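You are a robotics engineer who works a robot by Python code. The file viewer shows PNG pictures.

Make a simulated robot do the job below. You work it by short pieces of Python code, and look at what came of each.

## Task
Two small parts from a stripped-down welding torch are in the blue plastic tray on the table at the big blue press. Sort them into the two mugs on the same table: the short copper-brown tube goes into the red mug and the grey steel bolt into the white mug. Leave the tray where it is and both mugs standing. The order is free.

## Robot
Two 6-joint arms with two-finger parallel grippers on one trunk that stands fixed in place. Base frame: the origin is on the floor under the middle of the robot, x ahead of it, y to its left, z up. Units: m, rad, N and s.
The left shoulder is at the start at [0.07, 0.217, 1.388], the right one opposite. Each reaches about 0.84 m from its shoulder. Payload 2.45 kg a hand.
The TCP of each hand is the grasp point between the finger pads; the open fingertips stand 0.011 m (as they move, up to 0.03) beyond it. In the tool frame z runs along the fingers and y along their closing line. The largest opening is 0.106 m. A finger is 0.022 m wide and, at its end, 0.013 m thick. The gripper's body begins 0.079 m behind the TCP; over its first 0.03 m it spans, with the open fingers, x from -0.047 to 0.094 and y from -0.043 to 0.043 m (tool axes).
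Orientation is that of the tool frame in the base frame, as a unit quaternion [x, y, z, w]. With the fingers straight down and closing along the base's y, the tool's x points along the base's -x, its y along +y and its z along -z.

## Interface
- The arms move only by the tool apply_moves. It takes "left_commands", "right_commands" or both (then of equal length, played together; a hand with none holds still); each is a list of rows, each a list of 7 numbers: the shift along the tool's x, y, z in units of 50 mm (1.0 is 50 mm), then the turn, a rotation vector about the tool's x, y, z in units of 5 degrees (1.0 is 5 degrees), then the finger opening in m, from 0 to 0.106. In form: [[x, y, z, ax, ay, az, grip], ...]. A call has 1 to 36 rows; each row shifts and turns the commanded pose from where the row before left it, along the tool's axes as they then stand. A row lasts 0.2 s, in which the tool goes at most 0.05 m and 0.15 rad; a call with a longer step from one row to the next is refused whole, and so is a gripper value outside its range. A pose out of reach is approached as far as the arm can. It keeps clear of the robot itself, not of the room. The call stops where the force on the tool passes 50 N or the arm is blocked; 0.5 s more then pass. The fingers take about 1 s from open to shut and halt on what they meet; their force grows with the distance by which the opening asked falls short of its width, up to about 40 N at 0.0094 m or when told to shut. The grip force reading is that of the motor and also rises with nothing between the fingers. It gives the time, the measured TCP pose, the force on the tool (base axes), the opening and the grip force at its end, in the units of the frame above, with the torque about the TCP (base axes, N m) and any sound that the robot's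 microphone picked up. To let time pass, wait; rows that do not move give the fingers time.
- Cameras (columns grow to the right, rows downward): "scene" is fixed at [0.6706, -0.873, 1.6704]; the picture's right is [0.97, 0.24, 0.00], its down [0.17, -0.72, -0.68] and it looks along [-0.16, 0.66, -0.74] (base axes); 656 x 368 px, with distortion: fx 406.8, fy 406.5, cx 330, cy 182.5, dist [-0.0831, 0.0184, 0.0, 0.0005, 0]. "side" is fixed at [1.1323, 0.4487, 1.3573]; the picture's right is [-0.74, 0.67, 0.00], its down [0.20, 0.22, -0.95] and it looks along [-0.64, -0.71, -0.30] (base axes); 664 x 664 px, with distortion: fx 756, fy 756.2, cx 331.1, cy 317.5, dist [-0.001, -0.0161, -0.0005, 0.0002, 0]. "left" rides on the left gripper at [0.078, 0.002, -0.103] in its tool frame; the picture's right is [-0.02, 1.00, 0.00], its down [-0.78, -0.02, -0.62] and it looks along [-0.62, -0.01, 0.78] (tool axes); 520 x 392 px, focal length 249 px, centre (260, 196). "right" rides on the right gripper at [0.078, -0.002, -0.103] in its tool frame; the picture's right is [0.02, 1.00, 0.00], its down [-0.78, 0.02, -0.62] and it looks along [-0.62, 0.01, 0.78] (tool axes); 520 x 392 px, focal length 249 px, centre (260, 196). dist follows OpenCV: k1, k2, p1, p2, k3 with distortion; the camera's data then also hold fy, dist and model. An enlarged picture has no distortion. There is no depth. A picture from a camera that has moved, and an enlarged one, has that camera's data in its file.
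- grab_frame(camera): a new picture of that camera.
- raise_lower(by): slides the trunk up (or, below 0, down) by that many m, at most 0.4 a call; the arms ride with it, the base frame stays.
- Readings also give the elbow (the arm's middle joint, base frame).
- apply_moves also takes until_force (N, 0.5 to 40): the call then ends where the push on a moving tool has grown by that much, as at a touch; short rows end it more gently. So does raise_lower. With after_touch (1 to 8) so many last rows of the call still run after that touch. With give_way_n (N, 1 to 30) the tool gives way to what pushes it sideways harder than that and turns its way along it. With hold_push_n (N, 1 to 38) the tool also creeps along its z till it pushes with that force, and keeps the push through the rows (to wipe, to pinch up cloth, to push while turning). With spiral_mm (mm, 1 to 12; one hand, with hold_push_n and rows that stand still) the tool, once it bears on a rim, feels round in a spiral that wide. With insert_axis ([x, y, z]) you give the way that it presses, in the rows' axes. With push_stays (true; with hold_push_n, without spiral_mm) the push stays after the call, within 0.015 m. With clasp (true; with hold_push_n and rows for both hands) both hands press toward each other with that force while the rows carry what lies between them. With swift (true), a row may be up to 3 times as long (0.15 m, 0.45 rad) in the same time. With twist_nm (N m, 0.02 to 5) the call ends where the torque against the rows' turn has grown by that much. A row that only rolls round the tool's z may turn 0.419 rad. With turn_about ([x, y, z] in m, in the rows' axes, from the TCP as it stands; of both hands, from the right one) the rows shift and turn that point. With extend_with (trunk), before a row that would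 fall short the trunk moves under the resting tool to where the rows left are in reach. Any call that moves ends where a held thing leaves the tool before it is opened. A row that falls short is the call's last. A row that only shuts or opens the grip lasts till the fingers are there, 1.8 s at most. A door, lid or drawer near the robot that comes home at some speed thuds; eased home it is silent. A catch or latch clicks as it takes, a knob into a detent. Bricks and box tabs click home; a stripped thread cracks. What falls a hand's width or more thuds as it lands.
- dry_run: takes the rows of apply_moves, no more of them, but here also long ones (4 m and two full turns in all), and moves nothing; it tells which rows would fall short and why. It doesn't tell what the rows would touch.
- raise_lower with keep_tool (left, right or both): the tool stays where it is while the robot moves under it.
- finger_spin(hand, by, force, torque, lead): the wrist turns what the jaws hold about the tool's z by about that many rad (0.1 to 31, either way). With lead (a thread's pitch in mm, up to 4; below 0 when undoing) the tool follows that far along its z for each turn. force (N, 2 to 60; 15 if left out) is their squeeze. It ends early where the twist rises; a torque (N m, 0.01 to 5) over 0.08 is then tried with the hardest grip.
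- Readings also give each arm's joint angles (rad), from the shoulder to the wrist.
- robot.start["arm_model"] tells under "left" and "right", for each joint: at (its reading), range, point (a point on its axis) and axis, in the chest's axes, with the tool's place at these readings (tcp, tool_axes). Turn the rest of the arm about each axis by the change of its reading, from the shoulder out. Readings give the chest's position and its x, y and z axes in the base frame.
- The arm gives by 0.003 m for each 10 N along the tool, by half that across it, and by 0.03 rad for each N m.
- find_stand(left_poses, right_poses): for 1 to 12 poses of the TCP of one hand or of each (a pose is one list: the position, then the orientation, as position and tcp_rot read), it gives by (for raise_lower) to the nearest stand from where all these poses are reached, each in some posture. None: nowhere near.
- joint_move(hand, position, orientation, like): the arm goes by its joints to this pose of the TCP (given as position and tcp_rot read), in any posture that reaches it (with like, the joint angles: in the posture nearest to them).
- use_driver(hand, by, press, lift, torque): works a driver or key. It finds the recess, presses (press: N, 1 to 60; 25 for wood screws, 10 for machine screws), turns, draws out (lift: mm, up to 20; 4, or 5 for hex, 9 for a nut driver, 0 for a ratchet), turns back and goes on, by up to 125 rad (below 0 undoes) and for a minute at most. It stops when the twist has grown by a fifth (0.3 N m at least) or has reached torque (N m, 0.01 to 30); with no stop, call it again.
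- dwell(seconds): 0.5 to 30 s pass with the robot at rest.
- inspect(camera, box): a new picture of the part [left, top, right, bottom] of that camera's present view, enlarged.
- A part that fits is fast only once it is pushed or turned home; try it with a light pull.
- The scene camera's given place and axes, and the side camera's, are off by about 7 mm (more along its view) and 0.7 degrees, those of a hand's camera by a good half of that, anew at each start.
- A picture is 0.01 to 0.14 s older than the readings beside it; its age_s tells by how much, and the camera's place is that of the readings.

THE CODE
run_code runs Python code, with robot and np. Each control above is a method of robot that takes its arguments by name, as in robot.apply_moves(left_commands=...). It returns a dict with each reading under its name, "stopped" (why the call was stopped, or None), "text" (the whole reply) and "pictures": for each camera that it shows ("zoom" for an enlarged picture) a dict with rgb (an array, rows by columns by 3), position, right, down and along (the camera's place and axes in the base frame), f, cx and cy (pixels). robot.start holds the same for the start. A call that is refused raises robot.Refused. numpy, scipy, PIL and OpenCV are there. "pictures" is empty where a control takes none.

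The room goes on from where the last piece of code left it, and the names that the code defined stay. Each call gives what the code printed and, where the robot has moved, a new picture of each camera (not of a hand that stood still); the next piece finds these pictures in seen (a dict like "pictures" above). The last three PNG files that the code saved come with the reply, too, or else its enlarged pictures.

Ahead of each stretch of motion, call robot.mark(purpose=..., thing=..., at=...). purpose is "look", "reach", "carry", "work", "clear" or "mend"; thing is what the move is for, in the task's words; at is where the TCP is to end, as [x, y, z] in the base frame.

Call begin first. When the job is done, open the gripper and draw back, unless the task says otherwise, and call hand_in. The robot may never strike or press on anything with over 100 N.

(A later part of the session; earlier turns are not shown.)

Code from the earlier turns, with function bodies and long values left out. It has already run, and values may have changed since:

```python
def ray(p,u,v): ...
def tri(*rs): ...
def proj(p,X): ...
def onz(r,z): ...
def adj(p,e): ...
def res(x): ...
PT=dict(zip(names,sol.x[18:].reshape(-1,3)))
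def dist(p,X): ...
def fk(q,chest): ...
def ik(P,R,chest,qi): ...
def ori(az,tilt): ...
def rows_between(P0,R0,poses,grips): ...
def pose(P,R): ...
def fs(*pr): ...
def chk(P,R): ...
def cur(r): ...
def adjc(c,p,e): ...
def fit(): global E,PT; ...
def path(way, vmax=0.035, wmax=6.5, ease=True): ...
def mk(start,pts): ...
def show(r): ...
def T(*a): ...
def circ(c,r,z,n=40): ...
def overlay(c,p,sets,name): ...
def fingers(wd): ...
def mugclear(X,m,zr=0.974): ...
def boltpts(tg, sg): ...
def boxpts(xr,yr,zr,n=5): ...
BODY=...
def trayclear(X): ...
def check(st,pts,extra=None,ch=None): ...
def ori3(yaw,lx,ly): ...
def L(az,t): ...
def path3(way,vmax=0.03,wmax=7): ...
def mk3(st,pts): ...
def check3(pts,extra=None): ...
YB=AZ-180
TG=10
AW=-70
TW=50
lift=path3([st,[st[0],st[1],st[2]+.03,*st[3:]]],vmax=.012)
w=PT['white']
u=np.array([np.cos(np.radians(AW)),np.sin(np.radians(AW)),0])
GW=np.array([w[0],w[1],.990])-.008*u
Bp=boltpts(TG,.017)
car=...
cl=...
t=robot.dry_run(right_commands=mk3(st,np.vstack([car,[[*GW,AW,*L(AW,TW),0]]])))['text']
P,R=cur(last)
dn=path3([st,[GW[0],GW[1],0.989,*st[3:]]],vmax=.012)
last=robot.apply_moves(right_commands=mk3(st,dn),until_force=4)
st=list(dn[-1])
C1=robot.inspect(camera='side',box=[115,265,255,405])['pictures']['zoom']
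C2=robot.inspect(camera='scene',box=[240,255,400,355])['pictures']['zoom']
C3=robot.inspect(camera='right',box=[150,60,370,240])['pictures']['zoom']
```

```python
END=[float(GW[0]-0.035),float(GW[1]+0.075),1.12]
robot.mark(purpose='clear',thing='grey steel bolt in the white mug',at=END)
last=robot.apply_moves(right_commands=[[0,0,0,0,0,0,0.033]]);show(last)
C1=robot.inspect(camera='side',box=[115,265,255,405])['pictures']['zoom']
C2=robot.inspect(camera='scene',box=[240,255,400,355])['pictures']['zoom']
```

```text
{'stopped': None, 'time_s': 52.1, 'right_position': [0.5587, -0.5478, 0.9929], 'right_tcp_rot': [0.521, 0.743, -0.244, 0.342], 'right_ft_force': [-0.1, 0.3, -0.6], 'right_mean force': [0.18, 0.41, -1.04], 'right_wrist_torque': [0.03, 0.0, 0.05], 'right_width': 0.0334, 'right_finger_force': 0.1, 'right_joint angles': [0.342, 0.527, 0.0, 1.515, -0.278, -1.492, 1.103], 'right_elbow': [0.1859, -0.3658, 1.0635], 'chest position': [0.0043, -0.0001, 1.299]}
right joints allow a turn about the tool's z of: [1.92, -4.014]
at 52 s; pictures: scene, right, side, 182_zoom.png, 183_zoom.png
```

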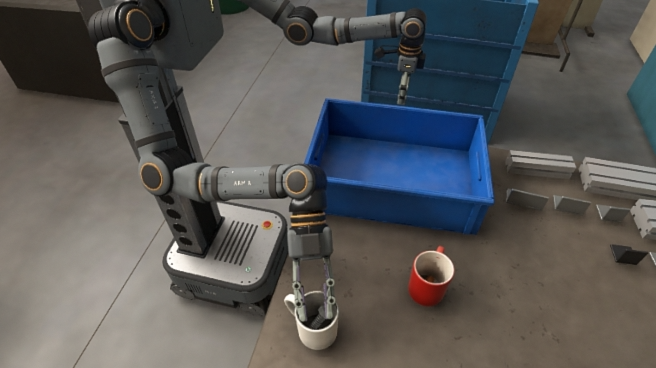

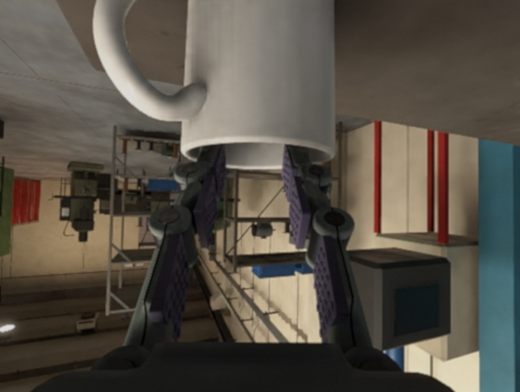

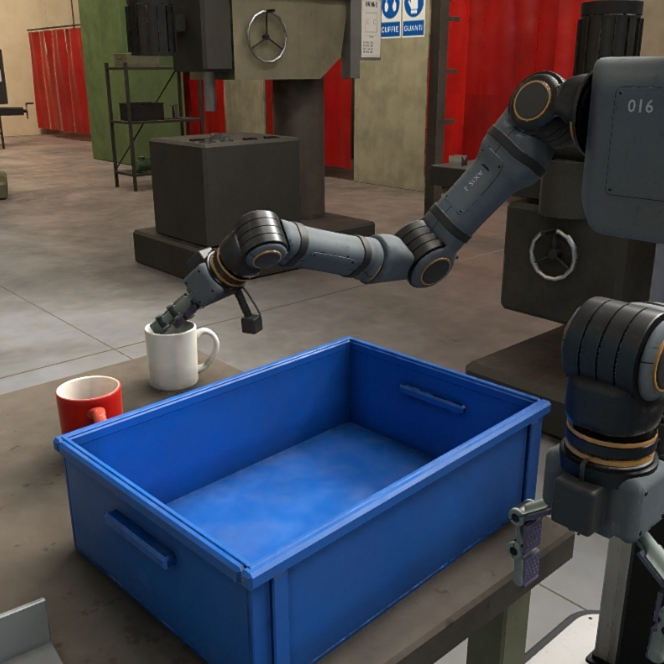

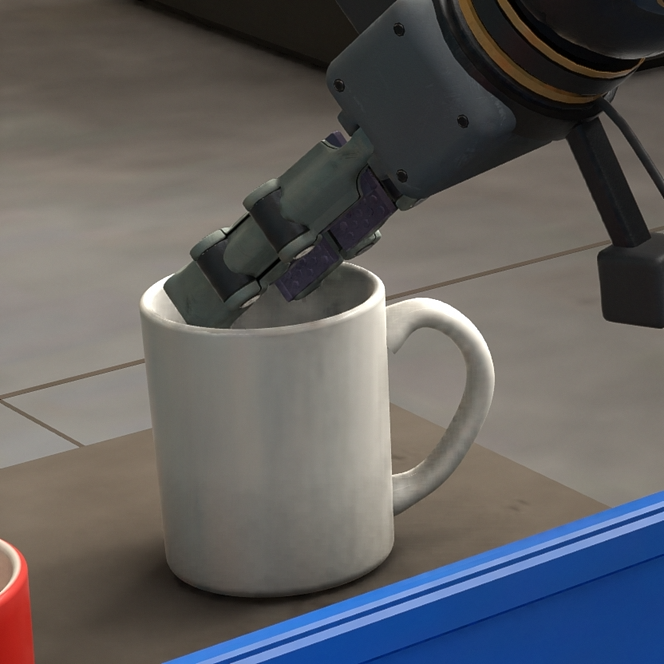

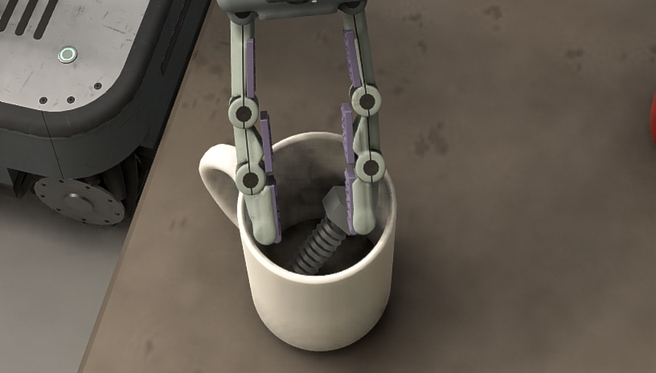

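```python
st[6]=.033
END=[float(GW[0]-0.005),float(GW[1]+0.04),1.13]
robot.mark(purpose='clear',thing='grey steel bolt in the white mug',at=END)
up=path3([st,[st[0],st[1]+.002,1.035,*st[3:6],.033],[*END,*st[3:6],.09]],vmax=.028)
t=robot.dry_run(right_commands=mk3(st,up))['text'];print(t);assert 'every row is in reach' in t
last=robot.apply_moves(right_commands=mk3(st,up));show(last)
C1=robot.inspect(camera='scene',box=[270,230,470,360])['pictures']['zoom']
C2=robot.inspect(camera='scene',box=[375,243,490,308])['pictures']['zoom']
C3=robot.inspect(camera='side',box=[40,290,240,490])['pictures']['zoom']
```

```text
every row is in reach
{'stopped': None, 'time_s': 54.4, 'right_position': [0.555, -0.5064, 1.1331], 'right_tcp_rot': [0.52, 0.743, -0.244, 0.344], 'right_ft_force': [-0.1, -0.5, 0.6], 'right_wrist_torque': [-0.03, 0.0, 0.0], 'right_width': 0.0901, 'right_finger_force': 0.0, 'right_joint angles': [0.536, 0.511, 0.0, 1.745, -0.311, -1.843, 0.894], 'right_elbow': [0.2285, -0.3617, 1.0905], 'chest position': [0.0045, -0.0001, 1.299]}
right joints allow a turn about the tool's z of: [2.094, -3.84]
at 54 s; pictures: scene, right, side, 187_zoom.png, 188_zoom.png, 189_zoom.png
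```

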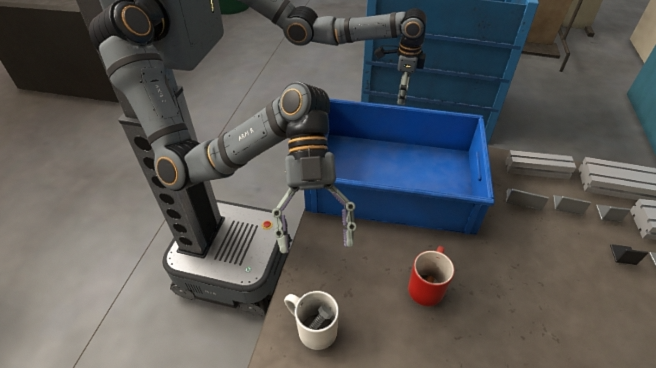

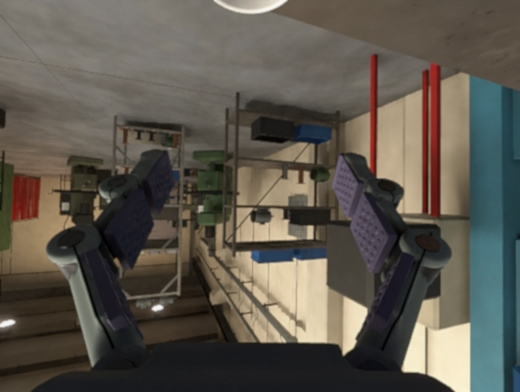

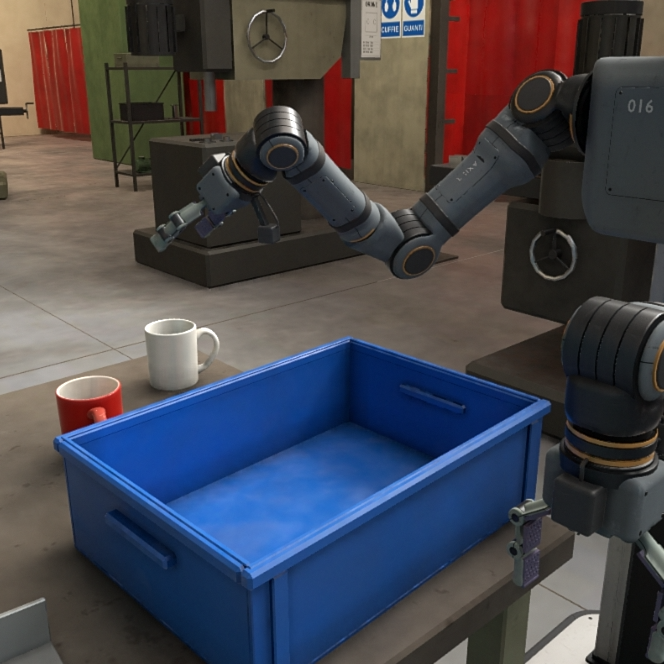

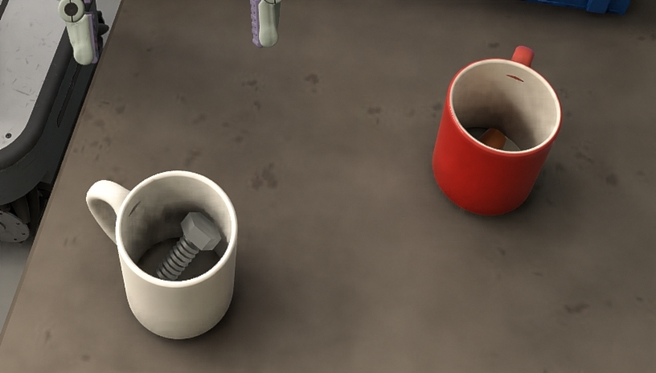

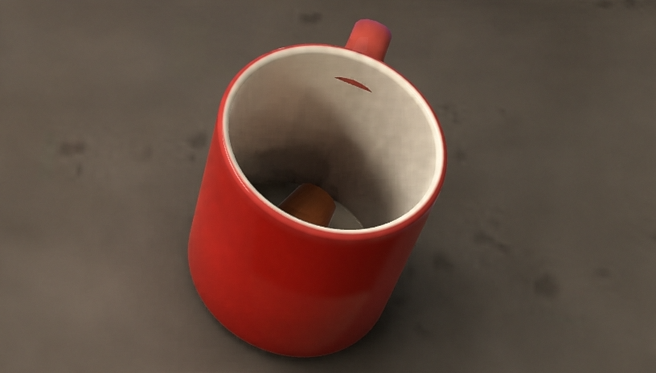

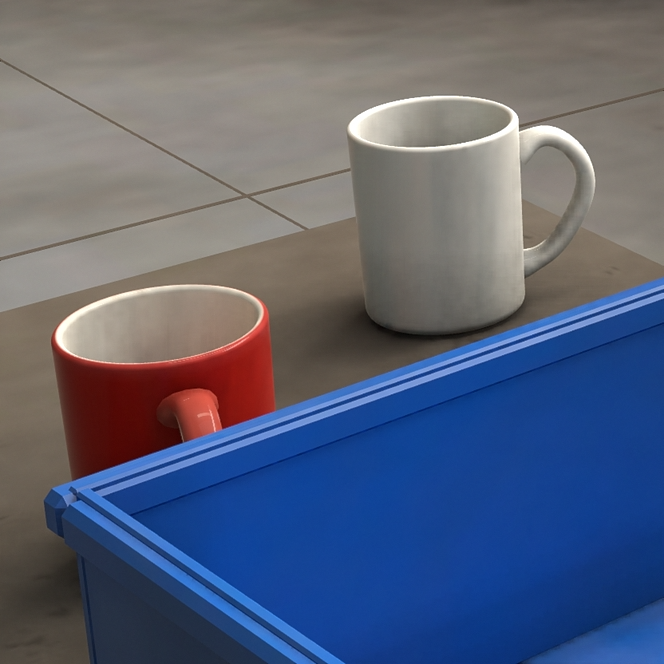

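Request:
hand_in()

```text
Handed in.
```

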